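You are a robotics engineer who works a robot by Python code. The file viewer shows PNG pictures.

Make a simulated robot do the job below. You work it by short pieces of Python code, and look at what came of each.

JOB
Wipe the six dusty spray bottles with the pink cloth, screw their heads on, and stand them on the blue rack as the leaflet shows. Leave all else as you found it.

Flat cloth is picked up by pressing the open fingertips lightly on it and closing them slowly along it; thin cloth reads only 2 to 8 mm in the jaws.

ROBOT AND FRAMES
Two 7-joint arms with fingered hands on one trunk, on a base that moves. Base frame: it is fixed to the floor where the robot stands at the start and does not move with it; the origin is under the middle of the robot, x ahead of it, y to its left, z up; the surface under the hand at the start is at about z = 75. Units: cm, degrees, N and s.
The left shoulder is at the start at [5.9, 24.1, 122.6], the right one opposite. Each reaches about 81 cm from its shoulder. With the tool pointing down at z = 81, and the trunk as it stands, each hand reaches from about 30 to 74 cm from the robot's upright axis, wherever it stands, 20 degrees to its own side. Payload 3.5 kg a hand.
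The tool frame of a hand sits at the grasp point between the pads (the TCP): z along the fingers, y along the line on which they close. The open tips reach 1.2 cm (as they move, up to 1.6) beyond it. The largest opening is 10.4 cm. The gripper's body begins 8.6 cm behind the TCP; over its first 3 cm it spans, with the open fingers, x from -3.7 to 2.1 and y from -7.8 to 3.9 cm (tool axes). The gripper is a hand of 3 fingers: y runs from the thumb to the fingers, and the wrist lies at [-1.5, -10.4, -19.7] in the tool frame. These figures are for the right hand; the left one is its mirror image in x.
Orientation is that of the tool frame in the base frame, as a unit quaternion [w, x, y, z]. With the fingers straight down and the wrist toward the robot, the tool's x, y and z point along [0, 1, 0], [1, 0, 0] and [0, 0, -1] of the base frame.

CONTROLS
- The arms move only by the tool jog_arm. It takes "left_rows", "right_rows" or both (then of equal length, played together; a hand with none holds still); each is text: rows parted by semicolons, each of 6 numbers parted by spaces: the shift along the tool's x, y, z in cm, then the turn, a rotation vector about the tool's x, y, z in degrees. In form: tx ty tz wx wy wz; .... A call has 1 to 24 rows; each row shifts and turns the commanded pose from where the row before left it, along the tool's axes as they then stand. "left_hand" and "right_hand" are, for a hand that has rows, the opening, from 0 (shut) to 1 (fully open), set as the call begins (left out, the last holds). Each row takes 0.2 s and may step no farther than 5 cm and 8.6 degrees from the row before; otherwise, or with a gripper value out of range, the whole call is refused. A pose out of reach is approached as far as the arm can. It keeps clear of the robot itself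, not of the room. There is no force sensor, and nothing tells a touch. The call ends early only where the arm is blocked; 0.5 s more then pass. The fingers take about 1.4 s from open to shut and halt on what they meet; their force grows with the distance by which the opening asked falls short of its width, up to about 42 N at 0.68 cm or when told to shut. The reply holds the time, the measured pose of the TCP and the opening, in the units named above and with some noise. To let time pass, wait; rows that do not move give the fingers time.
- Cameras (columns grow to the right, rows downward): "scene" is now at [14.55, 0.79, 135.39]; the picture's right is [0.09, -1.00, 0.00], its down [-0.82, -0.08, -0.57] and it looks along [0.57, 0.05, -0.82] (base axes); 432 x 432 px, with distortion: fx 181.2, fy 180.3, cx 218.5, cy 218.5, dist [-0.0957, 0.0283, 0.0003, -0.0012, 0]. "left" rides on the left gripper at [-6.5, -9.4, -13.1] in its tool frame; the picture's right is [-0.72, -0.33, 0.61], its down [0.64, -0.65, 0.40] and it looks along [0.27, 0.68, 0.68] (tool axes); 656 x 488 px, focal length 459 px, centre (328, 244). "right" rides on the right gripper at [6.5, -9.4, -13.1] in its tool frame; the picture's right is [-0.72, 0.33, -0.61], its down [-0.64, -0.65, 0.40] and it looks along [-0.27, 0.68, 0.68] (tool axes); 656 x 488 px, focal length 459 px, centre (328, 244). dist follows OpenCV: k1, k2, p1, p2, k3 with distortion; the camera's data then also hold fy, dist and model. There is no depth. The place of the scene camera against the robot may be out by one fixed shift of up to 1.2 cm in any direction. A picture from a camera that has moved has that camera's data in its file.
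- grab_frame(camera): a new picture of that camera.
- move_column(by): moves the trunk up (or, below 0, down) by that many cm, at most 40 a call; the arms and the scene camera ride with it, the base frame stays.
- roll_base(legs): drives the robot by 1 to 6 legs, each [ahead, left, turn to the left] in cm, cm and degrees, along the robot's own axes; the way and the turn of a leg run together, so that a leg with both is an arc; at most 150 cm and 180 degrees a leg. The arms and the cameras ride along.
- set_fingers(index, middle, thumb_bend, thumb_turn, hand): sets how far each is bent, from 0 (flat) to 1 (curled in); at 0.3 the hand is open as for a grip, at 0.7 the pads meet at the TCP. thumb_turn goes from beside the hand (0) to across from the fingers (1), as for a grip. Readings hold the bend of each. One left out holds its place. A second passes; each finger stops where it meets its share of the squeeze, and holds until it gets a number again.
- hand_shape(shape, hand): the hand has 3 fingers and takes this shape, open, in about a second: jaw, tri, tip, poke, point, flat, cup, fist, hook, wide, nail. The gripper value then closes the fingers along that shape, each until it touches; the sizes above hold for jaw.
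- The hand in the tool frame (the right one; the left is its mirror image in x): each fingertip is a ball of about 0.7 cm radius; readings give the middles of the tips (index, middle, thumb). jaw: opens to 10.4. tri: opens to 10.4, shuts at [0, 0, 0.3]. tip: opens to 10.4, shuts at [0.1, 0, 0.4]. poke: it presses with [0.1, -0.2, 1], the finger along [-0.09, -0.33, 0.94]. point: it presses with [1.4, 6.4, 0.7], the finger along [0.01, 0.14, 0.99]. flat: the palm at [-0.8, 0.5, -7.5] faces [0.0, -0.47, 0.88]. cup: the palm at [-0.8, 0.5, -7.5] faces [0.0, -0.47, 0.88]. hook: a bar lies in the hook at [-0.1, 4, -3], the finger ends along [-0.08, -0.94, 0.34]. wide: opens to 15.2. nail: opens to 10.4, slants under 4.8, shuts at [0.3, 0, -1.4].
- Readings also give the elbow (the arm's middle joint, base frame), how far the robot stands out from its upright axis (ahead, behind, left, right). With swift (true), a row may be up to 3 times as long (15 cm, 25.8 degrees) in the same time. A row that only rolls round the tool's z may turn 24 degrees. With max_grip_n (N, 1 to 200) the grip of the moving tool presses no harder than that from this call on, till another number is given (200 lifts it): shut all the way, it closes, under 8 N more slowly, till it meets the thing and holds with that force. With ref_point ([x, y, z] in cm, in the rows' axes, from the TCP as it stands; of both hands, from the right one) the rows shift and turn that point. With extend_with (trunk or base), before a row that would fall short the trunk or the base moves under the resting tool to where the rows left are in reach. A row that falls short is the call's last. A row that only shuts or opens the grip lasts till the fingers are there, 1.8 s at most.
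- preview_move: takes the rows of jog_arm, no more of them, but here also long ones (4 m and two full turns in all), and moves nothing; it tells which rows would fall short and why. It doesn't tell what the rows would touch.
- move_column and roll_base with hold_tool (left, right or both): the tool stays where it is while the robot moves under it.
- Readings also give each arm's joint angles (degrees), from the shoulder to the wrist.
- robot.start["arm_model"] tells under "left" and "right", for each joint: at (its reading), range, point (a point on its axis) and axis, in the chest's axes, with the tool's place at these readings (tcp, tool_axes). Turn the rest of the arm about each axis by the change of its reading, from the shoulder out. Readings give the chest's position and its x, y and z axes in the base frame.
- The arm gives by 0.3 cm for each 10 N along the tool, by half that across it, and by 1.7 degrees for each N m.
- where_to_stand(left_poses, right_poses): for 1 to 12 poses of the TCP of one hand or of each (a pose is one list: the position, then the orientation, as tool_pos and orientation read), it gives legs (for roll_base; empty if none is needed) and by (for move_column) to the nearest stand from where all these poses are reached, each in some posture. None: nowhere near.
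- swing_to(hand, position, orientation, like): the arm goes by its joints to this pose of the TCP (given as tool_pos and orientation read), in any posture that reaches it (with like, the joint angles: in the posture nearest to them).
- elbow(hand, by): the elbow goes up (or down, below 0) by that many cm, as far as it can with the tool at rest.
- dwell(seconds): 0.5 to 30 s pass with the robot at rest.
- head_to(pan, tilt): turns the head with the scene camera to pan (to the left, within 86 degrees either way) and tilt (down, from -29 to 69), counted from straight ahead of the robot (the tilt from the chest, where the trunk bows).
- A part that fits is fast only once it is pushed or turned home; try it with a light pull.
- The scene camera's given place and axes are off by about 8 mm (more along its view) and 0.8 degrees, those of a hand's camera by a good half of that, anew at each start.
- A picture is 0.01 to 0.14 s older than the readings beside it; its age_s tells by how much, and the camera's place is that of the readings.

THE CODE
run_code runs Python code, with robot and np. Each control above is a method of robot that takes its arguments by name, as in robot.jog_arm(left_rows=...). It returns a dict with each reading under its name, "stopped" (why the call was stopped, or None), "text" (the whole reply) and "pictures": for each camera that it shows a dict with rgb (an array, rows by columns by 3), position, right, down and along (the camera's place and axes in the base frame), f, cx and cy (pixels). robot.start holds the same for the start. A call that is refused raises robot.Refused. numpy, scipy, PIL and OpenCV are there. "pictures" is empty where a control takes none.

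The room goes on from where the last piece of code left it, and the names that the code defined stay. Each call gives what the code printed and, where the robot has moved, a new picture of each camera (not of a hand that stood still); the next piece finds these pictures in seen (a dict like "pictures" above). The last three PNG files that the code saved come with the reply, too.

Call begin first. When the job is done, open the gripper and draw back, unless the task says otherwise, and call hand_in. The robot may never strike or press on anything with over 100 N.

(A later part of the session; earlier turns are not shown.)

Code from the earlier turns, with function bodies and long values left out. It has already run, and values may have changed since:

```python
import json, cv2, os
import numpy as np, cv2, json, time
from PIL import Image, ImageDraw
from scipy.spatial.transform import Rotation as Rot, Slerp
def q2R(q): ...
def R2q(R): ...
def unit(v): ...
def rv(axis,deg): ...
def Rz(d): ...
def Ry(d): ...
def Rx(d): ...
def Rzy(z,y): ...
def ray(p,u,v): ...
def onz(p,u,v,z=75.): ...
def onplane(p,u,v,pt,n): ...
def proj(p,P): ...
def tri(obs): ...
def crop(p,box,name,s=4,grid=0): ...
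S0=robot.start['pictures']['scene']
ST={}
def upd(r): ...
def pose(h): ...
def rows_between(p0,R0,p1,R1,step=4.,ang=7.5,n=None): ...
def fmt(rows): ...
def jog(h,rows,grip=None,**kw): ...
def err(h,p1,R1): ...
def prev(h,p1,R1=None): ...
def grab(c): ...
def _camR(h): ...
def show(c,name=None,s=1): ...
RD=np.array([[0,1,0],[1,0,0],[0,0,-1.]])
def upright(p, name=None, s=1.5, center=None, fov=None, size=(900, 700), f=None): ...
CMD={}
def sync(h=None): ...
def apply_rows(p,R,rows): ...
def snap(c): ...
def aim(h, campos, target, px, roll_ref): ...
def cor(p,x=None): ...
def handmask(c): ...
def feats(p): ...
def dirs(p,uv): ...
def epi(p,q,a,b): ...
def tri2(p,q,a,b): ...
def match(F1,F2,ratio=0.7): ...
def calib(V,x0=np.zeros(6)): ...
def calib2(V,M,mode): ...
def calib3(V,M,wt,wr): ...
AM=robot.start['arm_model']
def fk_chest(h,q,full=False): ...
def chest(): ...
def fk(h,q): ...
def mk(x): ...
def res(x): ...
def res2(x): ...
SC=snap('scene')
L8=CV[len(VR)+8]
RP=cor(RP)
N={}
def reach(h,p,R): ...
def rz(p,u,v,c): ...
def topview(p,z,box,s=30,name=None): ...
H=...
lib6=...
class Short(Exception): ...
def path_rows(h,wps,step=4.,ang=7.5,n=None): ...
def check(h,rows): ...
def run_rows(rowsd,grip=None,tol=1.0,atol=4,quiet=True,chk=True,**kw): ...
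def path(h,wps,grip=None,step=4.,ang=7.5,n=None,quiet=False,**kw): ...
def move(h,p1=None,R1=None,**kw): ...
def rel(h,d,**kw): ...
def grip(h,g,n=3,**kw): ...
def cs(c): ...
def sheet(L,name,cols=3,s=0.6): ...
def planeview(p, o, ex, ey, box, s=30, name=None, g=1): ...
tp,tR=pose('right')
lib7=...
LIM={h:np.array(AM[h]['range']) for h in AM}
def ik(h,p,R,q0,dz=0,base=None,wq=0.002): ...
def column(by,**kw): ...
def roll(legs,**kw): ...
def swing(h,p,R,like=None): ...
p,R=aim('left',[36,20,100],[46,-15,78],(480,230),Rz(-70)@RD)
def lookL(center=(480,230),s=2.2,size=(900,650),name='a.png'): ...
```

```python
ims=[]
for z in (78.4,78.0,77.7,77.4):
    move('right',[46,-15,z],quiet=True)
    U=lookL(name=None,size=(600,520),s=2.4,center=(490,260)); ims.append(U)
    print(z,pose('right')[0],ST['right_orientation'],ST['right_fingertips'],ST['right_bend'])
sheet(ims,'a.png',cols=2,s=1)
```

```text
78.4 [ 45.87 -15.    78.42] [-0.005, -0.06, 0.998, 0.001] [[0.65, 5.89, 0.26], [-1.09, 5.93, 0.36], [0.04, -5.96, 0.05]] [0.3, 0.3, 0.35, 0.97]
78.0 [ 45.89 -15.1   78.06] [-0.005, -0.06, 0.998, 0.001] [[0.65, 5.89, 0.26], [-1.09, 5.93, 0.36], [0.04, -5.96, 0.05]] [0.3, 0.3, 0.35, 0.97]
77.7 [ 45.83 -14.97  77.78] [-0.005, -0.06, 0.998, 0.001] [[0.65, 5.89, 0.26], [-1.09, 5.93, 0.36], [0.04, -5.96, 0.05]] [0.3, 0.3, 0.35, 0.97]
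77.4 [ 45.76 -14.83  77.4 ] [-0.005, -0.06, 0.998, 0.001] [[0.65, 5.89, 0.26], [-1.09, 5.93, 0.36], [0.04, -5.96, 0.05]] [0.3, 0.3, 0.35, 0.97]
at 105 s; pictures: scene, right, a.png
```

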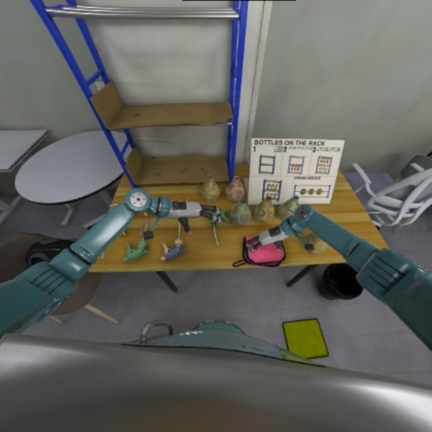

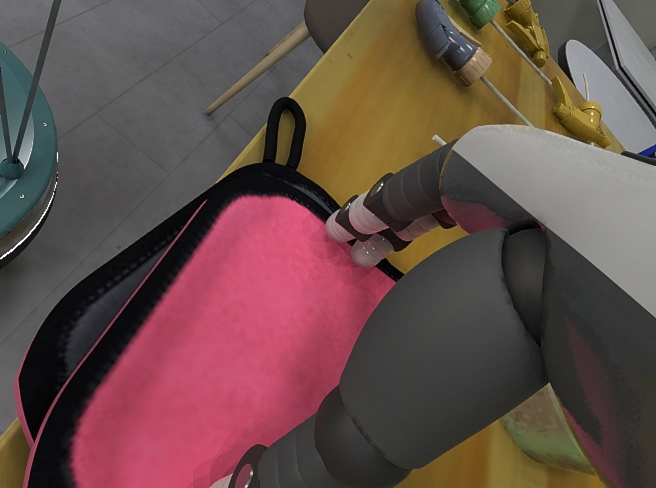

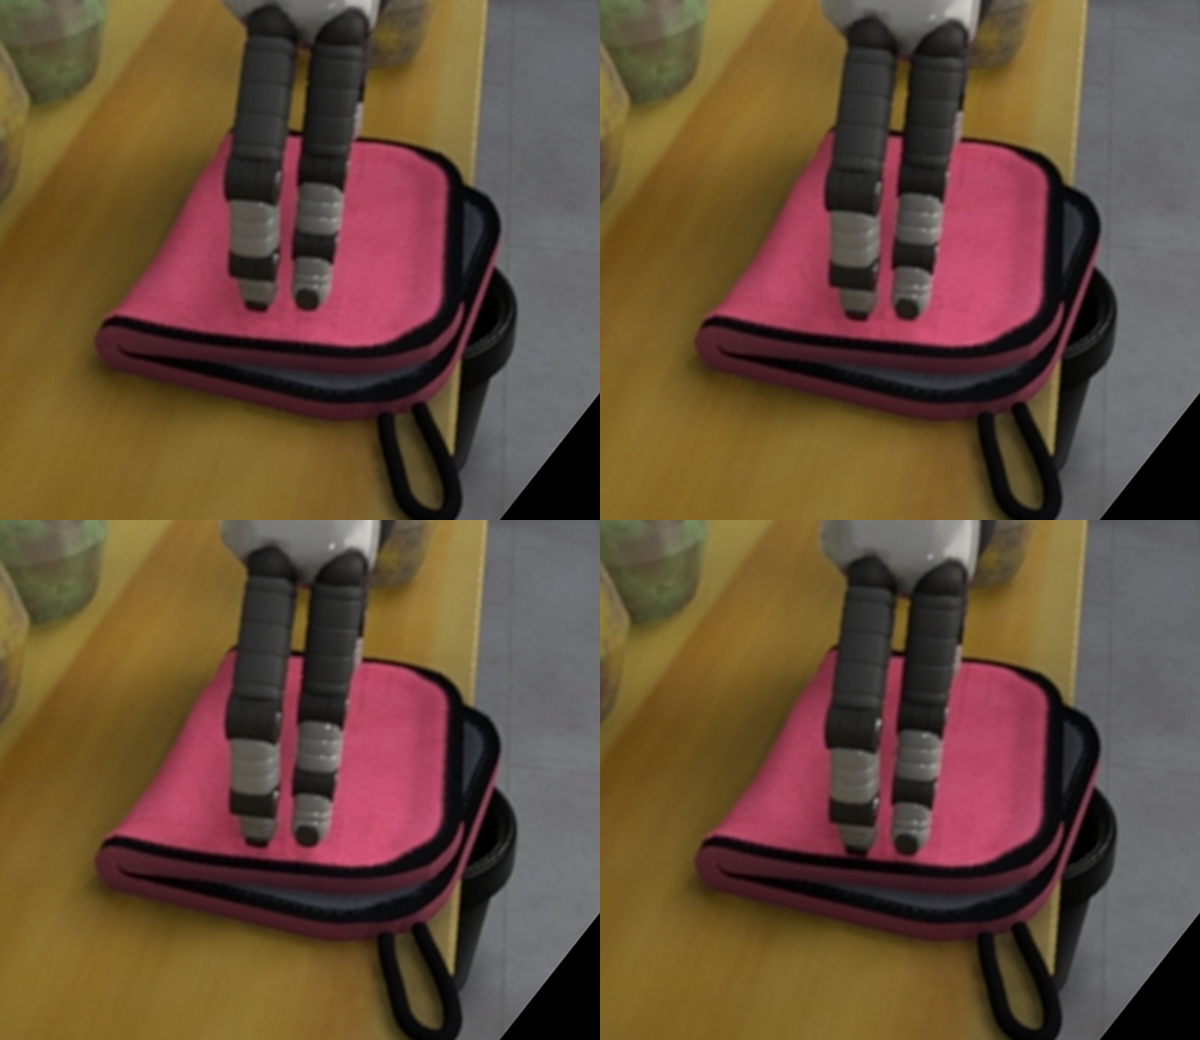

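```python
ims=[]
for z in (77.15,76.9):
    move('right',[46.1,-15.3,z],quiet=True)
    U=lookL(name=None,size=(600,520),s=2.4,center=(490,260)); ims.append(U)
    print(z,pose('right')[0],ST['right_orientation'],ST['right_fingertips'],ST['right_bend'])
sheet(ims,'a.png',cols=2,s=1)
```

```text
77.15 [ 45.93 -15.11  77.16] [-0.005, -0.06, 0.998, 0.001] [[0.65, 5.89, 0.26], [-1.09, 5.93, 0.36], [0.04, -5.96, 0.05]] [0.3, 0.3, 0.35, 0.97]
76.9 [ 45.87 -15.17  76.95] [-0.005, -0.06, 0.998, 0.002] [[0.65, 5.89, 0.26], [-1.09, 5.93, 0.36], [0.04, -5.96, 0.05]] [0.3, 0.3, 0.35, 0.97]
at 112 s; pictures: scene, right, a.png
```

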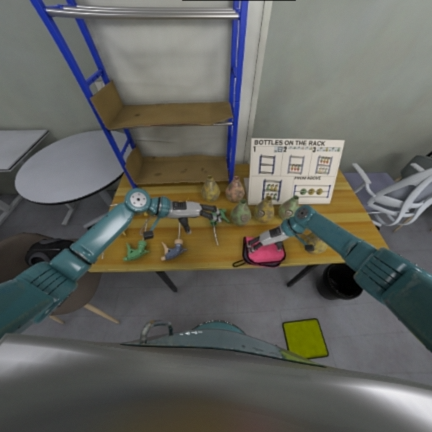

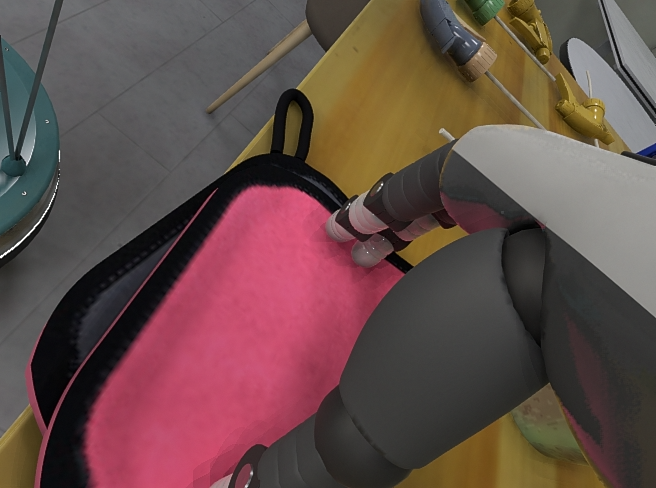

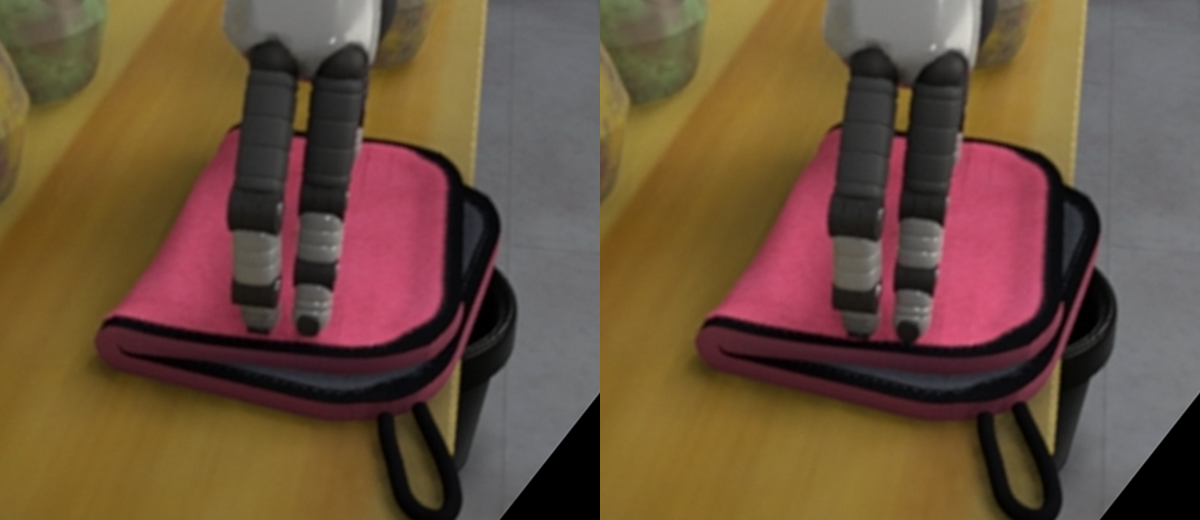

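```python
ims=[]
move('right',[46.1,-15.3,76.7],quiet=True)
U=lookL(name=None,size=(600,520),s=2.4,center=(490,260)); ims.append(U)
print(pose('right')[0],ST['right_orientation'],ST['right_fingertips'],ST['right_bend'])
for g in (0.9,0.8,0.7):
    grip('right',g,max_grip_n=15)
    U=lookL(name=None,size=(600,520),s=2.4,center=(490,260)); ims.append(U)
    print(g,pose('right')[0],ST['right_orientation'])
sheet(ims,'a.png',cols=2,s=1)
```

```text
[ 45.86 -15.16  76.7 ] [-0.005, -0.06, 0.998, 0.002] [[0.65, 5.89, 0.26], [-1.09, 5.93, 0.36], [0.04, -5.96, 0.05]] [0.3, 0.3, 0.35, 0.97]
right gap 8.94 tips [[0.62, 4.97, 0.5], [-1.19, 5.34, 0.42], [0.05, -4.46, 0.43]] bend [0.35, 0.35, 0.39, 0.99]
0.9 [ 45.76 -15.26  76.7 ] [-0.005, -0.06, 0.998, 0.002]
right gap 5.16 tips [[0.57, 3.56, 0.48], [-1.12, 3.79, 0.44], [0.08, -2.68, 0.23]] bend [0.48, 0.46, 0.52, 1.0]
0.8 [ 45.74 -15.23  76.71] [-0.005, -0.06, 0.998, 0.002]
right gap 4.49 tips [[0.55, 2.85, 0.33], [-1.15, 3.1, 0.21], [0.17, -2.64, 0.19]] bend [0.54, 0.52, 0.54, 1.0]
0.7 [ 45.74 -15.23  76.7 ] [-0.005, -0.06, 0.998, 0.002]
at 126 s; pictures: scene, right, a.png
```

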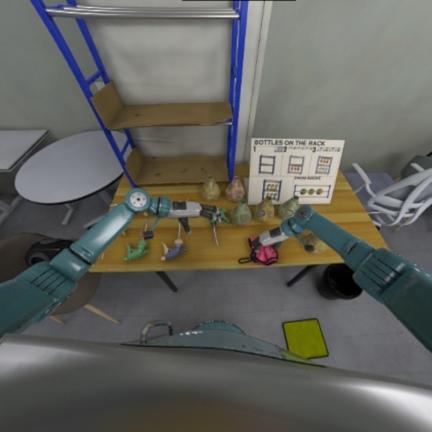

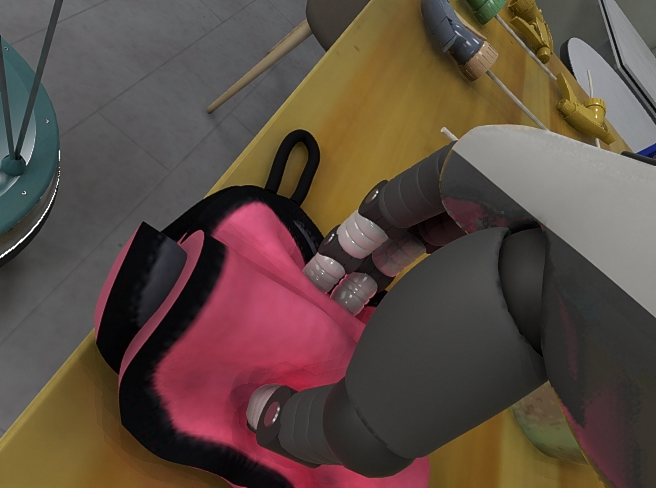

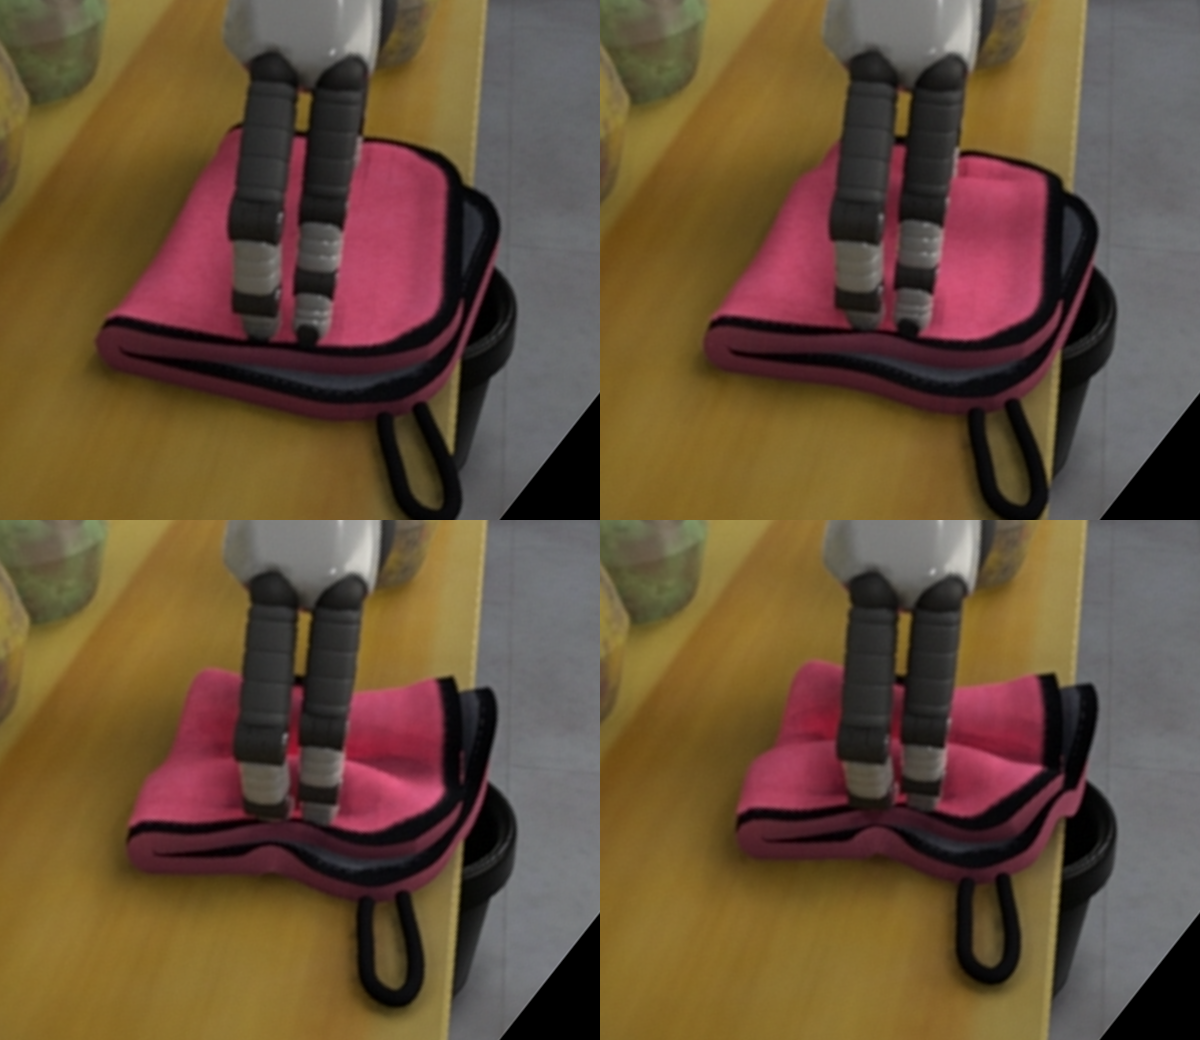

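```python
ims=[]
grip('right',0.0,n=8,max_grip_n=30)
ims.append(lookL(name=None,size=(600,600),s=2.2,center=(490,240)))
move('right',[46.1,-15.3,80],step=0.8)
ims.append(lookL(name=None,size=(600,600),s=2.2,center=(490,240)))
move('right',[46.1,-15.3,87],step=1.5)
ims.append(lookL(name=None,size=(600,600),s=2.2,center=(460,170)))
sheet(ims,'a.png',cols=3,s=0.8)
```

```text
right gap 1.08 tips [[0.19, 1.2, 0.46], [-1.08, 0.96, 0.33], [0.14, -1.23, 0.24]] bend [0.66, 0.69, 0.64, 1.0]
right at [ 46.02 -15.46  79.88] err [-0.08 -0.16 -0.12] 0.5 deg gap 0.76 q [47.3, 24.8, -63.0, 53.5, 94.1, -62.9, -88.2]
right at [ 46.1  -15.31  86.94] err [ 0.   -0.01 -0.06] 0.5 deg gap 0.76 q [51.2, 32.3, -64.3, 69.5, 94.1, -65.6, -75.9]
at 137 s; pictures: scene, right, a.png
```

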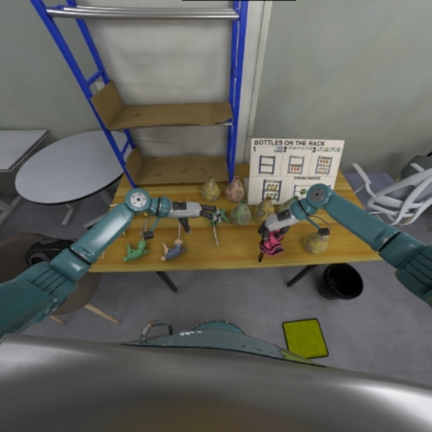

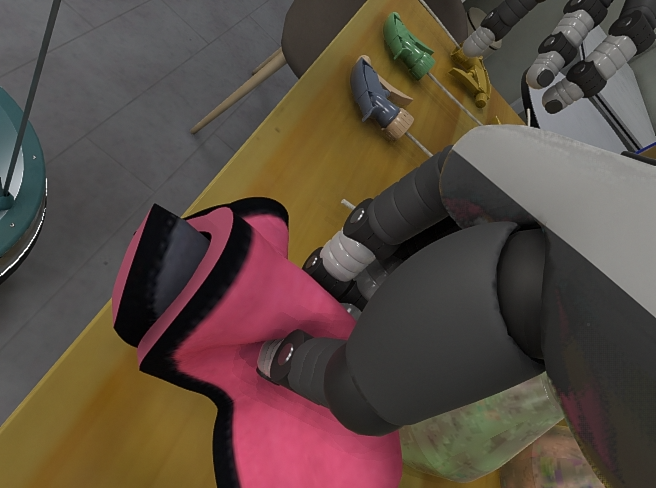

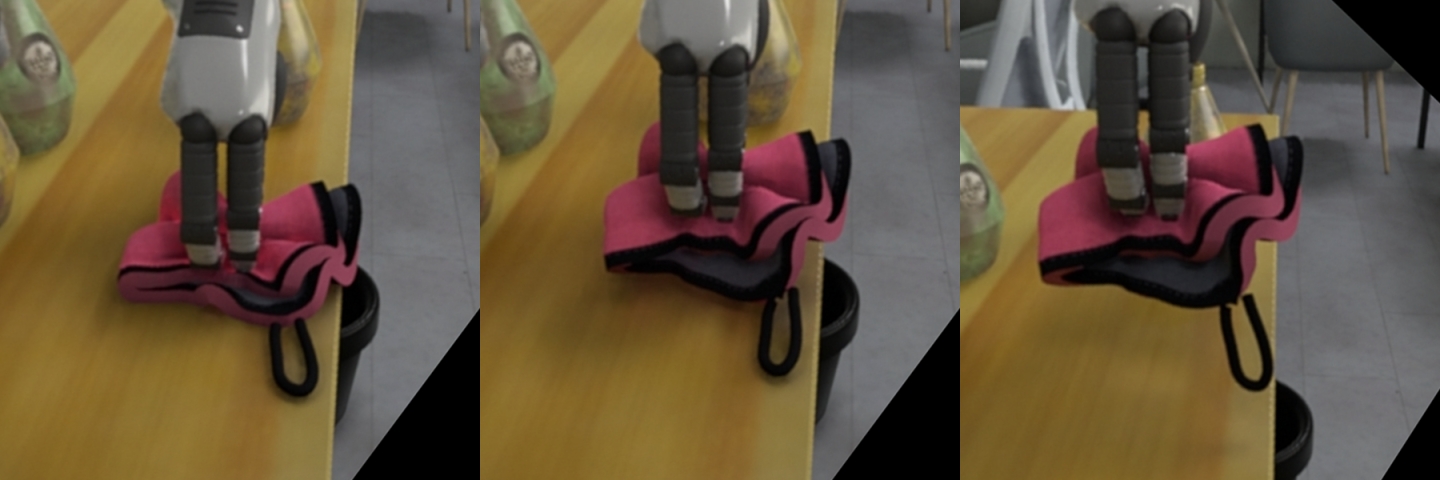

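```python
# scene calibration from known points
pts=[(N['g2'][0],(303,187)),(N['y2'][0],(273.5,187.5)),(N['g1'][0],(245,191)),(N['p'][0],(237,166)),([70.24,-8.69,75.38],(250.5,196)),([51.44,-6.86,76.71],(246,230.5)),([52.71,-22.51,76.15],(288,232.5))]
FS=feats(SC)
for P,uv in pts: print(proj(SC,P)-uv)
for nm,(u,v) in dict(m1=(861,975),m2=(970,963),m3=(1008,1085),m4=(890,1100),binL=(975,880),binF=(1030,900),legL=(517,876),legR=(878,858),baseF=(650,972),chairleg=(340,977)).items(): print(nm,onz(S0,u/3,v/3,0))
print(ST['stands out'])
print('y3',tri([(RP,151,302),(H[0],168,469)]))
```

```text
[ 1.69 -1.  ]
[ 1.23 -1.06]
[ 1.72 -1.17]
[ 1.99 -0.46]
[ 0.84 -0.86]
[ 1.59 -1.57]
[-0.34 -2.49]
m1 [ 26.28 -44.     0.  ]
m2 [ 30.21 -69.43   0.  ]
m3 [  7.66 -72.8    0.  ]
m4 [  3.59 -47.89   0.  ]
binL [ 48.93 -74.47   0.  ]
binF [ 44.97 -87.34   0.  ]
legL [40.75 36.65  0.  ]
legR [ 52.77 -50.74   0.  ]
baseF [23.27  2.78  0.  ]
chairleg [14.31 71.45  0.  ]
[53.7, 24.0, 44.4, 45.4]
y3 (array([ 49.83, -36.09,  88.33]), [0.12, 0.12])
at 137 s; pictures: none, as the robot has not moved
```

```python
def basechest(x,y,hd,dz=0):
    c,C=chest(); bx,by,bh=ST['robot x, y, heading']
    c0=Rz(-bh)@(c-[bx,by,0]); C0=Rz(-bh)@C
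    return Rz(hd)@c0+[x,y,dz], Rz(hd)@C0
def yawrange(h,p,y0,base,q0,Rt=RD,mm=3):
    out=[]
    qs,e,m=ik(h,p,Rz(y0)@Rt,q0,base=base)
    if e>0.05: return None
    for sg in(-1,1):
        q=qs;y=y0
        while abs(y-y0)<300:
            q2,e,m=ik(h,p,Rz(y+sg*10)@Rt,q,base=base)
            if e>0.05 or m<mm or np.abs(q2-q).max()>45: break
            q=q2;y+=sg*10
        out.append(y)
    return out
t0=time.time()
for dz in (-8,0,8):
  for P in ([46,-12],[46,-2],[50,-20]):
    print(dz,P,yawrange('left',P+[87.5],-30,basechest(5,-12,-15,dz),[40,40,-50,90,40,-70,30]),time.time()-t0)
```

```text
-8 [46, -12] [-260, 60] 0.5987832546234131
-8 [46, -2] [-260, 60] 1.4168305397033691
-8 [50, -20] [-190, 80] 1.9005844593048096
0 [46, -12] [-250, 60] 2.2528557777404785
0 [46, -2] [-250, 80] 2.6427419185638428
0 [50, -20] [-160, 60] 2.9033362865448
8 [46, -12] [-220, 90] 3.229919910430908
8 [46, -2] [-240, 110] 3.661722421646118
8 [50, -20] [-130, 60] 4.055434703826904
at 137 s; pictures: none, as the robot has not moved
```

```python
lib8=r'''
TZ=75.1
PROF=[(3.4,0),(4.4,3.65),(4.2,5.0),(2.7,9.0),(1.55,11.5),(1.35,11.55),(1.35,12.9)]
def ring(c,R,r,h,n=48):
    a=np.linspace(0,2*np.pi,n+1)
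    return np.array(c)+np.column_stack([r*np.cos(a),r*np.sin(a),np.full(n+1,h)])@R.T
def draw(p,curves,s=1,col=(0,255,0),im=None):
    if im is None: im=cv2.resize(p['rgb'],None,fx=s,fy=s,interpolation=cv2.INTER_CUBIC)
    for c in curves:
        c=np.atleast_2d(c)
        if np.any((c-p['position'])@p['along']<1): continue
        px=(np.atleast_2d(proj(p,c))+0.5)*s-0.5
        if len(px)==1: cv2.circle(im,tuple(int(round(x)) for x in px[0]),3,col,-1)
        else: cv2.polylines(im,[(px*16).astype(np.int32)],False,col,1,cv2.LINE_AA,4)
    return im
def bcurves(c,R=np.eye(3)): return [ring(c,R,r,h) for r,h in (PROF[0],PROF[1],PROF[4],PROF[6])]
def save(im,name): Image.fromarray(im).save(name)
def zoom(p,P,s=3,size=(600,600)): return upright(p,None,s=s,center=tuple(proj(p,P)),size=size)
'''
open('/workdir/lib8.py','w').write(lib8); exec(lib8)
B={k:np.r_[N[k][0][:2],TZ] for k in N}; B['y3']=np.array([49.85,-36.1,TZ]); B['y1']=onz(L8,296.3,333,88.0)-[0,0,12.9]
print(B)
move('right',[42,-20,102],Rz(80)@RD)
move('right',[40,-36,104],Rz(45)@RD)
move('left',[44,12,102],Rz(-40)@RD)
roll([[5,-12,-15]])
```

```text
{'g2': array([ 65.58, -27.08,  75.1 ]), 'y2': array([ 63.85, -15.46,  75.1 ]), 'g1': array([60.95, -5.07, 75.1 ]), 'p': array([74.43, -1.94, 75.1 ]), 'y1': array([73.93,  9.82, 75.1 ]), 'y3': array([ 49.85, -36.1 ,  75.1 ])}
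right at [ 42.   -19.98 101.99] err [-0.    0.02 -0.01] 0.3 deg gap 0.66 q [55.7, 56.5, -58.1, 106.9, 93.9, -65.5, -40.4]
right at [ 40.03 -35.97 103.96] err [ 0.03  0.03 -0.04] 0.5 deg gap 0.68 q [43.8, 87.0, -52.4, 113.4, 98.9, -45.9, -26.4]
left at [ 44.22  12.07 101.79] err [ 0.22  0.07 -0.21] 0.2 deg gap 10.35 q [35.8, 32.8, -36.9, 119.3, 43.2, -82.5, 12.0]
base [3.1, -12.81, -15.1] L [ 49.   -12.63 101.88] R [ 32.44 -58.02 103.92]
at 151 s; pictures: scene, right, left
```

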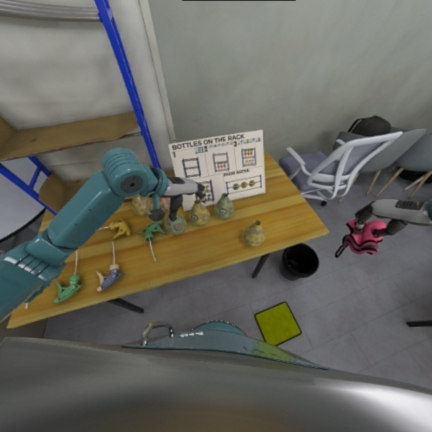

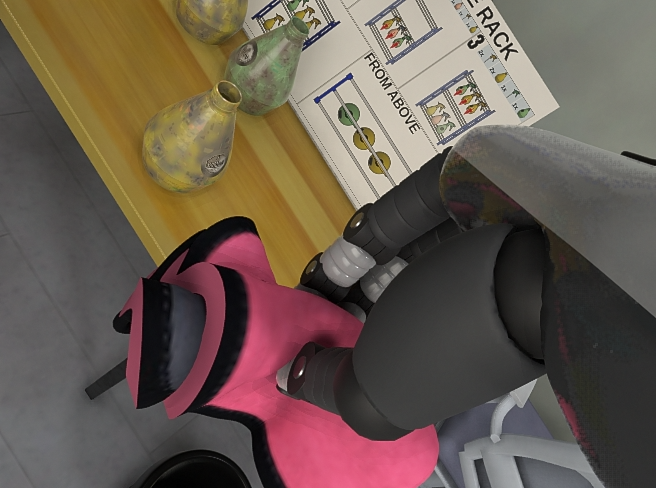

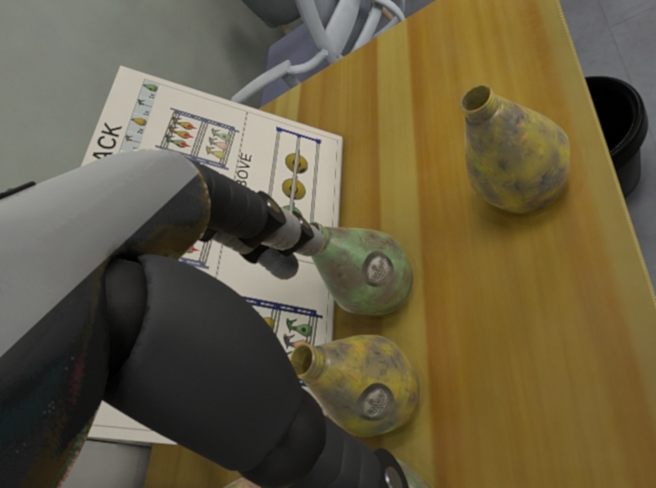

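```python
pl=cs('left');pr=cs('right')
cur=sum([bcurves(B[k]) for k in B],[])
print('y3',tri([(pl,477,98),(pr,229,93)]))
RL=Rz(-55)@RD
move('left',[49.9,-36.0,93],RL,grip=0.6)
pl2=cs('left')
sheet([draw(pl,cur),draw(pr,cur),draw(pl2,cur)],'a.png',cols=2,s=1)
print(ST['left_fingertips'])
```

```text
y3 (array([ 49.79, -36.08,  88.02]), [0.1, 0.1])
left at [ 50.16 -35.64  92.95] err [ 0.26  0.36 -0.05] 0.5 deg gap 6.29 q [48.8, -4.2, -56.5, 68.9, 25.0, -63.3, 15.7]
[[-0.56, 3.78, 0.37], [1.07, 3.76, 0.35], [0.01, -3.93, 0.31]]
at 156 s; pictures: scene, left, a.png
```

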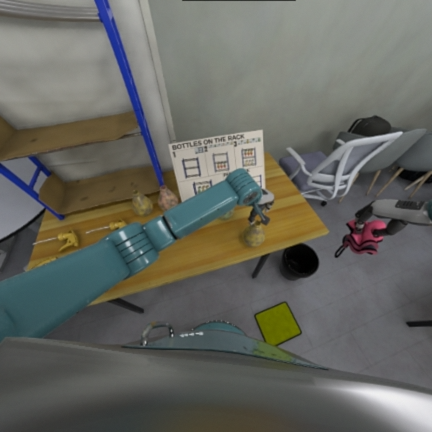

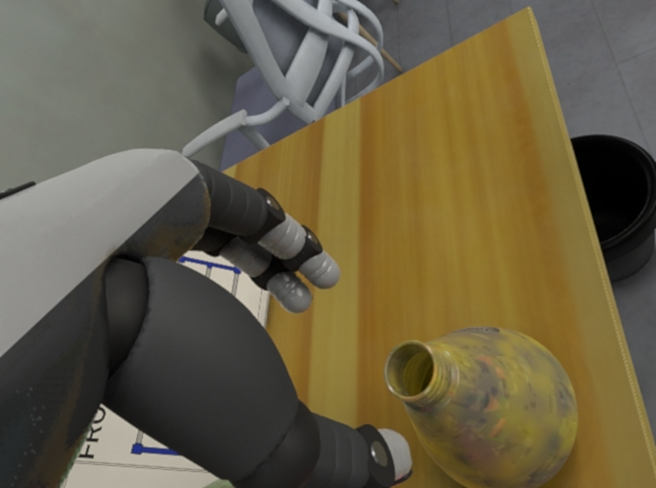

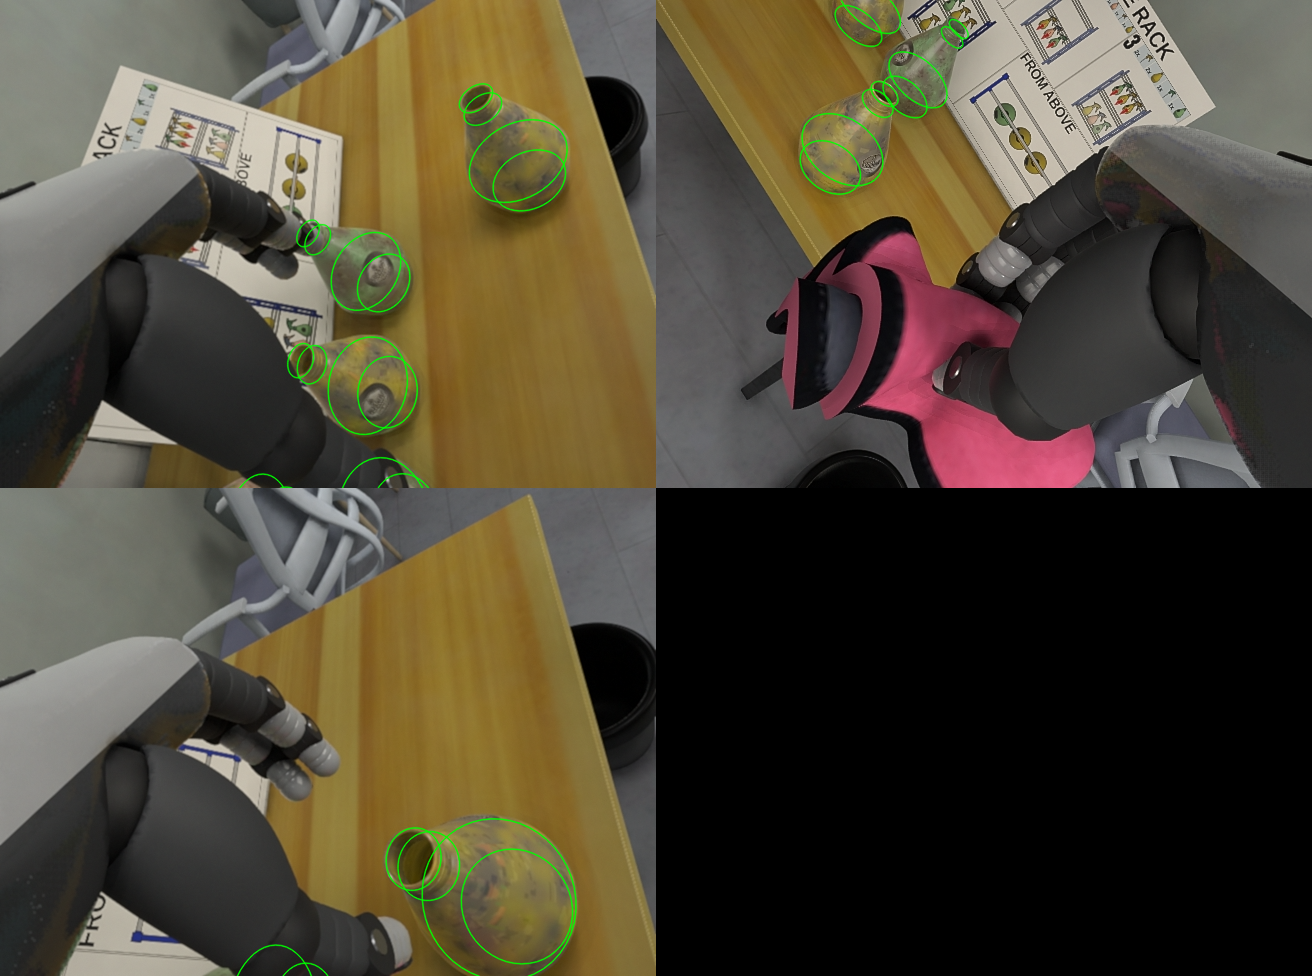

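```python
lib9=r'''
def goto(h,p,R=None,it=2,**kw):
    R=CMD[h][1] if R is None else R; p=np.array(p,float)
    move(h,p,R,quiet=True,**kw)
    for i in range(it):
        sync(h); e,a=err(h,p,R)
        if np.linalg.norm(e)<0.08 and a<0.3: break
        move(h,p,R,quiet=True)
    else: upd(robot.dwell(seconds=0.5))
    e,a=err(h,p,R); print(h,'goto',pose(h)[0],'err',e,'%.1f'%a,'q',ST[h+'_joint angles'])
def intool(h,P):
    p,R=pose(h); return R.T@(np.array(P)-p)
'''
open('/workdir/lib9.py','w').write(lib9); exec(lib9)
m=onz(pl2,411,370,88.0); print(m)
B['y3'][:2]=(m[:2]+[49.8,-36.1])/2
tgt=np.r_[B['y3'][:2],87.55]-RL@[0.2,0.1,0]
goto('left',tgt+[0,0,3],RL)
goto('left',tgt,RL,step=1.5)
a=cs('left')
grip('left',0.0,n=6,max_grip_n=30)
b=cs('left'); pr=cs('right')
sheet([draw(a,bcurves(B['y3'])),draw(b,bcurves(B['y3'])),zoom(pr,B['y3']+[0,0,10],s=3.5,size=(656,488))],'a.png',cols=2,s=1)
```

```text
[ 49.9  -36.09  88.  ]
left goto [ 49.48 -36.36  90.6 ] err [-0.15 -0.23  0.05] 0.5 q [51.1, -3.0, -64.3, 65.6, 28.3, -57.4, 21.3]
left goto [ 49.62 -36.14  87.54] err [-0.01 -0.01 -0.01] 0.3 q [56.0, -1.7, -77.5, 60.6, 34.2, -48.5, 28.3]
left gap 0.0 tips [[-0.56, 0.32, 0.41], [1.17, 0.11, 0.29], [0.05, 0.0, 0.09]] bend [0.7, 0.72, 0.7, 1.0]
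at 170 s; pictures: scene, left, a.png
```

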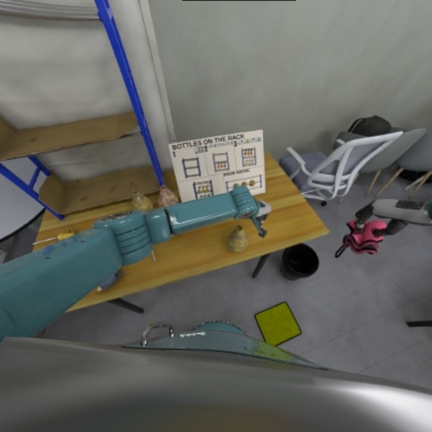

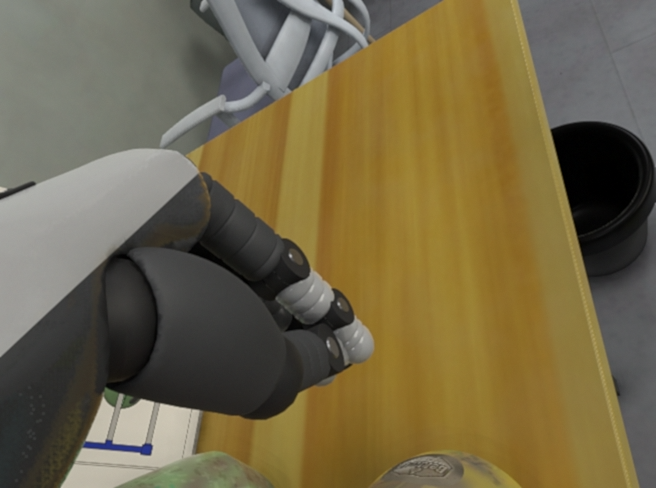

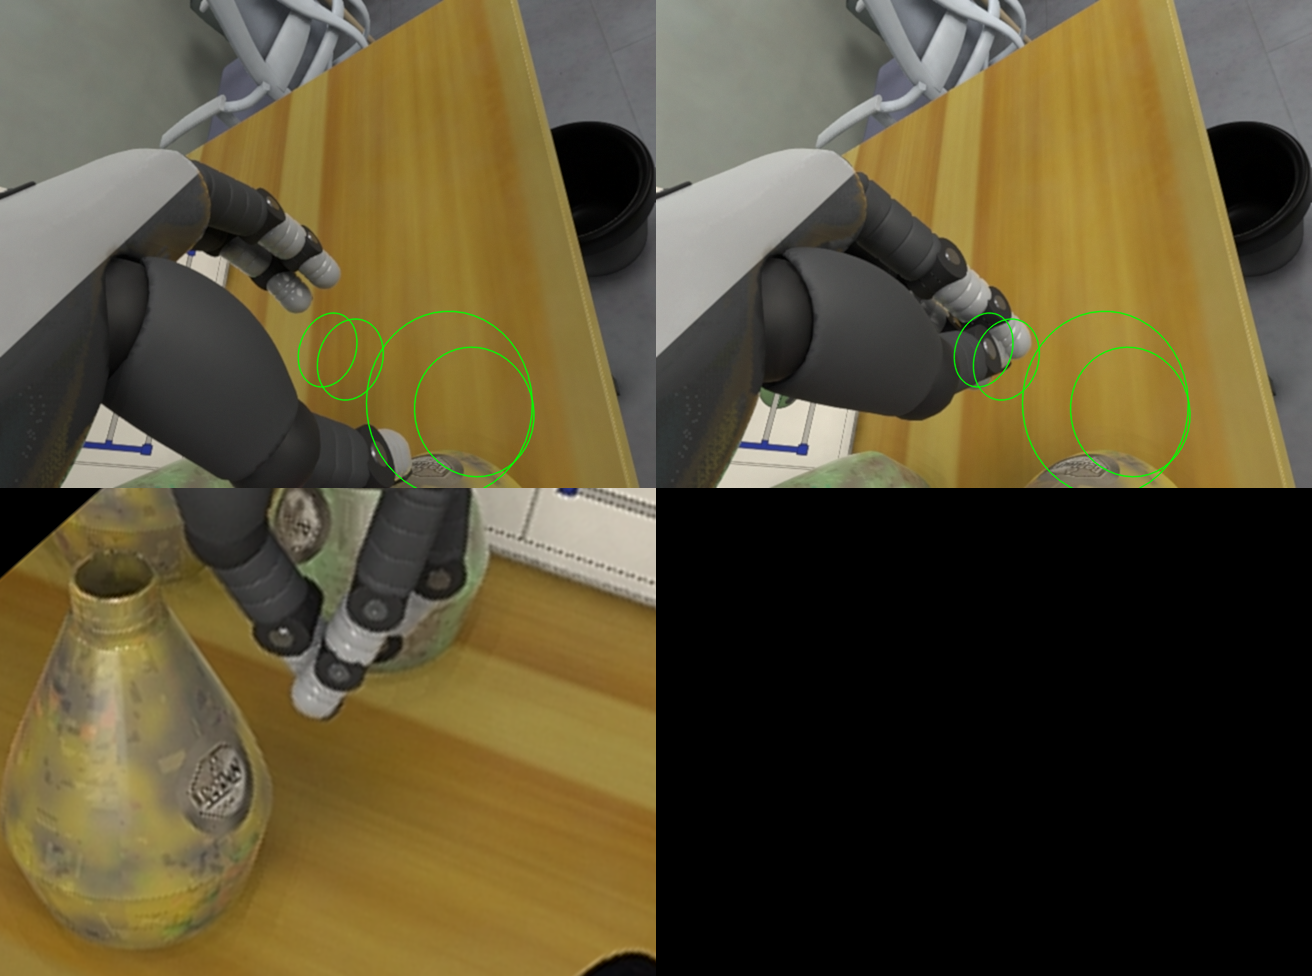

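```python
fs=sorted(os.listdir('pics')); print(fs[-24:])
pr=cs('right')
print(onz(pr,*proj(zoom(pr,B['y3']+[0,0,10],s=3.5,size=(656,488)),B['y3']+[0,0,12.9]),88))
Z=zoom(pr,B['y3']+[0,0,10],s=3.5,size=(656,488)); print('y3 now',onz(Z,114,575-488,88.0))
cur=sum([bcurves(B[k]) for k in B],[])
sheet([draw(pr,cur),draw(b,cur)],'a.png',cols=2,s=1)
print(ST['last'])
```

```text
['227_left.json', '227_left.png', '229_right.json', '229_right.png', '233_left.json', '233_left.png', '234_left.json', '234_left.png', '234_right.json', '234_right.png', '234_scene.json', '234_scene.png', '254_left.json', '254_left.png', '257_left.json', '257_left.png', '259_right.json', '259_right.png', '260_left.json', '260_left.png', '260_right.json', '260_right.png', '260_scene.json', '260_scene.png']
[ 57.58 -45.09  88.  ]
y3 now [ 48.98 -28.71  88.  ]
time: 167.3
left_tool_pos: [49.61, -36.15, 87.54]
left_orientation: [-0.002, 0.954, 0.299, 0.001]
left_finger_gap: 0.0
left_shape: jaw
left_bend: [0.7, 0.72, 0.7, 1.0]
left_fingertips: [[-0.56, 0.32, 0.41], [1.17, 0.11, 0.29], [0.05, 0.0, 0.09]]
left_joint angles: [56.0, -1.7, -77.5, 60.6, 34.2, -48.6, 28.3]
left_elbow: [36.04, -0.53, 112.99]
right_tool_pos: [32.44, -58.02, 103.92]
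right_orientation: [-0.002, 0.5, 0.866, -0.001]
right_finger_gap: 0.6
right_shape: jaw
right_bend: [0.68, 0.65, 0.66, 1.0]
right_fingertips: [[0.61, 0.97, 0.4], [-1.07, 1.16, 0.53], [-0.48, -1.15, 0.17]]
right_joint angles: [43.9, 87.1, -52.3, 113.6, 98.9, -46.0, -26.3]
right_elbow: [-2.97, -67.1, 128.85]
left joints allow a turn about the tool's z of: [40.0, -50.0]
trunk travel left (down, up): [-40.2, 35.2]
robot x, y, heading: [3.1, -12.81, -15.1]
stands out: [55.4, 24.0, 29.6, 60.3]
chest position: [5.39, -13.35, 130.68]
chest axes: [[0.9633, -0.2615, -0.0609], [0.262, 0.9651, 0.0], [0.0588, -0.016, 0.9981]]
head pan, tilt: [5.4, 55.1]
at 172 s; pictures: scene, a.png
```

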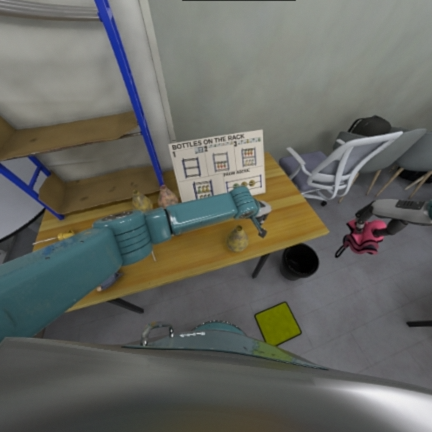

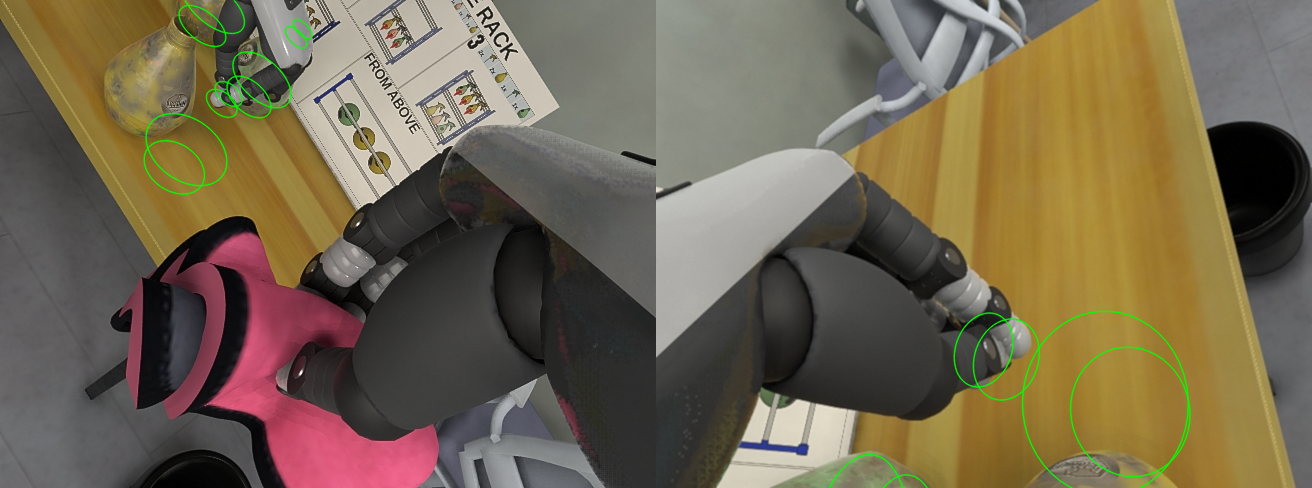

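```python
move('left',[49.6,-36.1,94],RL)
move('left',[49,-28.7,94],RL,grip=0.6)
pl=cs('left'); pr=cs('right')
B['y3'][:2]=[48.98,-28.71]
sheet([draw(pl,bcurves(B['y3'])),draw(pr,bcurves(B['y3']))],'a.png',cols=2,s=1)
```

```text
left at [ 49.8  -35.99  94.13] err [0.2  0.11 0.13] 0.3 deg gap 0.0 q [60.2, 1.2, -74.3, 71.4, 36.4, -58.6, 29.8]
left at [ 49.05 -28.77  93.95] err [ 0.05 -0.07 -0.05] 0.2 deg gap 4.39 q [57.1, 15.8, -74.3, 90.1, 35.9, -61.3, 32.7]
at 177 s; pictures: scene, left, a.png
```

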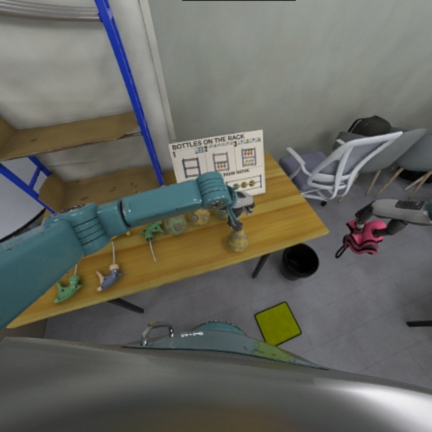

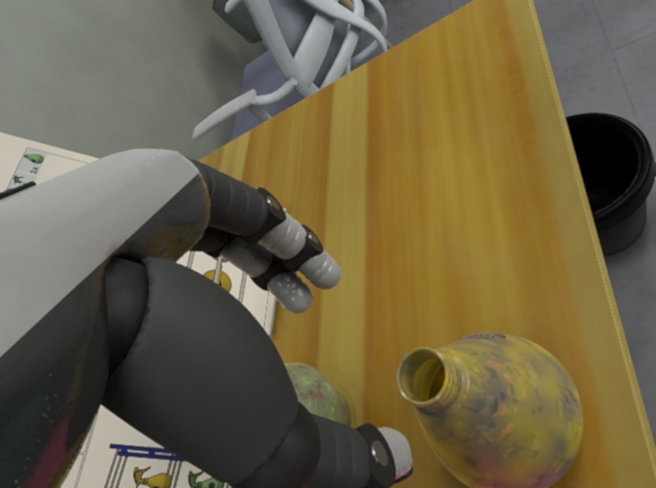

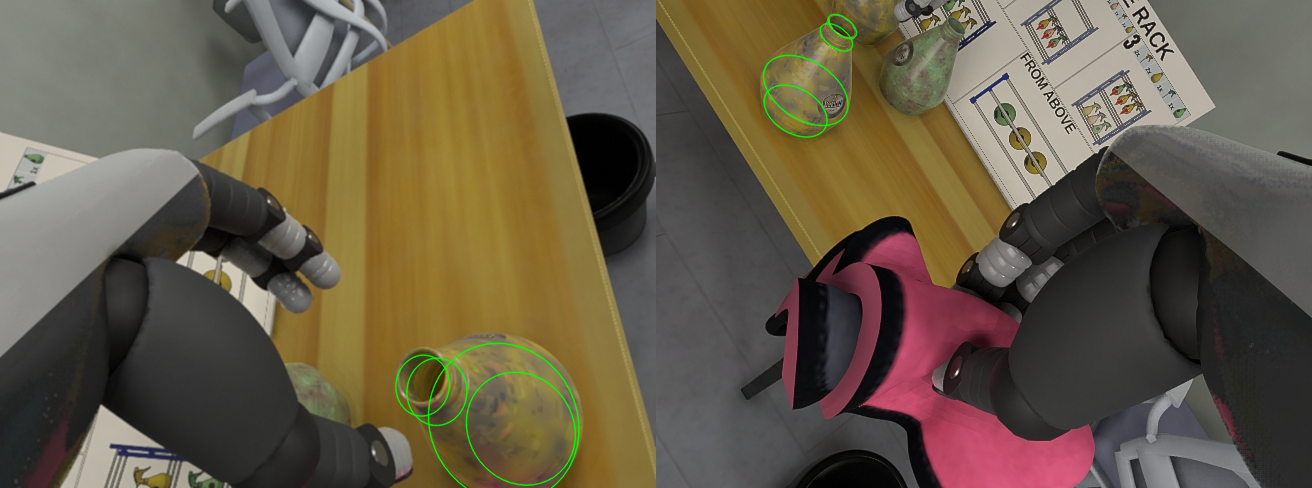

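```python
m=onz(pl,423,376,88.0); print(m); B['y3'][:2]=m[:2]
tgt=np.r_[B['y3'][:2],87.55]-RL@[0.2,0.1,0]
ims=[]
for dz in (3,1.5,0):
    goto('left',tgt+[0,0,dz],RL,it=1,step=1.5); ims.append(draw(cor(dict(grab('left'),cam='left')),bcurves(B['y3'])))
sheet(ims,'a.png',cols=3,s=0.7)
```

```text
[ 48.91 -29.08  88.  ]
left goto [ 48.8  -28.85  90.5 ] err [ 0.11  0.27 -0.05] 0.2 q [54.0, 14.3, -75.5, 85.5, 32.9, -56.9, 32.3]
left goto [ 48.67 -29.07  89.06] err [-0.02  0.05  0.01] 0.3 q [52.9, 13.4, -75.8, 82.8, 32.7, -54.9, 31.5]
left goto [ 48.49 -29.13  87.6 ] err [-0.2  -0.01  0.05] 0.3 q [52.6, 12.7, -77.5, 80.1, 32.1, -52.2, 32.0]
at 185 s; pictures: scene, left, a.png
```

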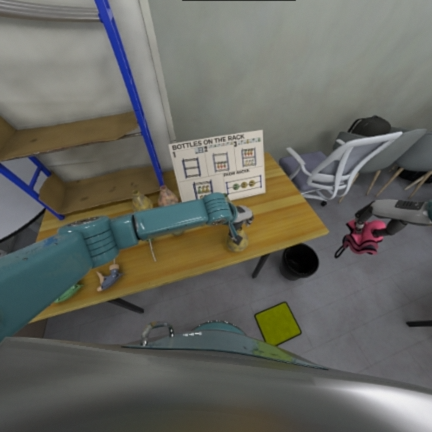

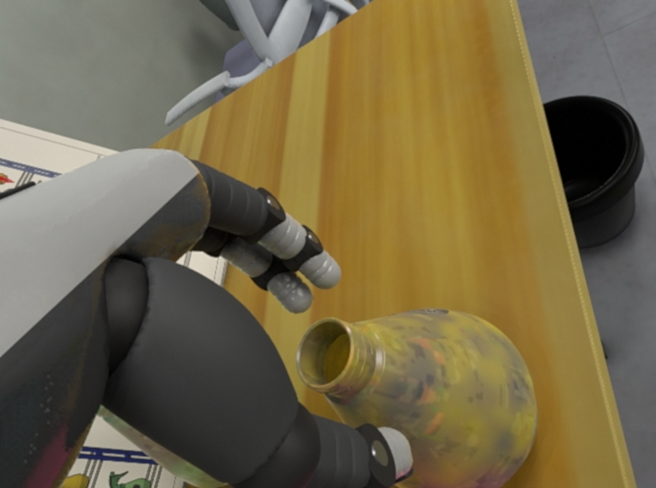

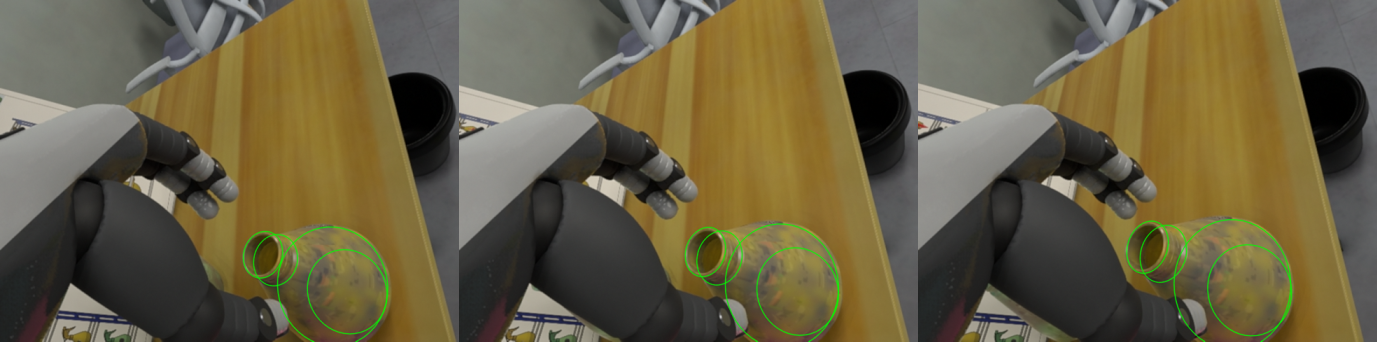

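```python
grip('left',0.0,n=6,max_grip_n=35)
a=cs('left')
rel('left',[0,0,2.0],step=1)
b=cs('left'); pr=cs('right')
tp,tR=pose('left')
BT=(tR.T@(B['y3']+[0,0,2]-tp)); print(BT)
sheet([draw(a,bcurves(B['y3'])),draw(b,bcurves(B['y3']+[0,0,2])),zoom(pr,B['y3']+[0,0,10],s=3.5,size=(656,600))],'a.png',cols=2,s=1)
```

```text
left gap 1.69 tips [[-0.55, 1.32, 0.43], [1.12, 1.51, 0.42], [0.05, -1.88, 0.25]] bend [0.66, 0.64, 0.62, 1.0]
left at [ 48.57 -29.27  89.67] err [-0.12 -0.15  0.12] 0.1 deg gap 1.44 q [53.8, 13.4, -76.6, 83.6, 32.8, -55.5, 32.6]
[ 0.38  0.05 12.58]
at 190 s; pictures: scene, left, a.png
```

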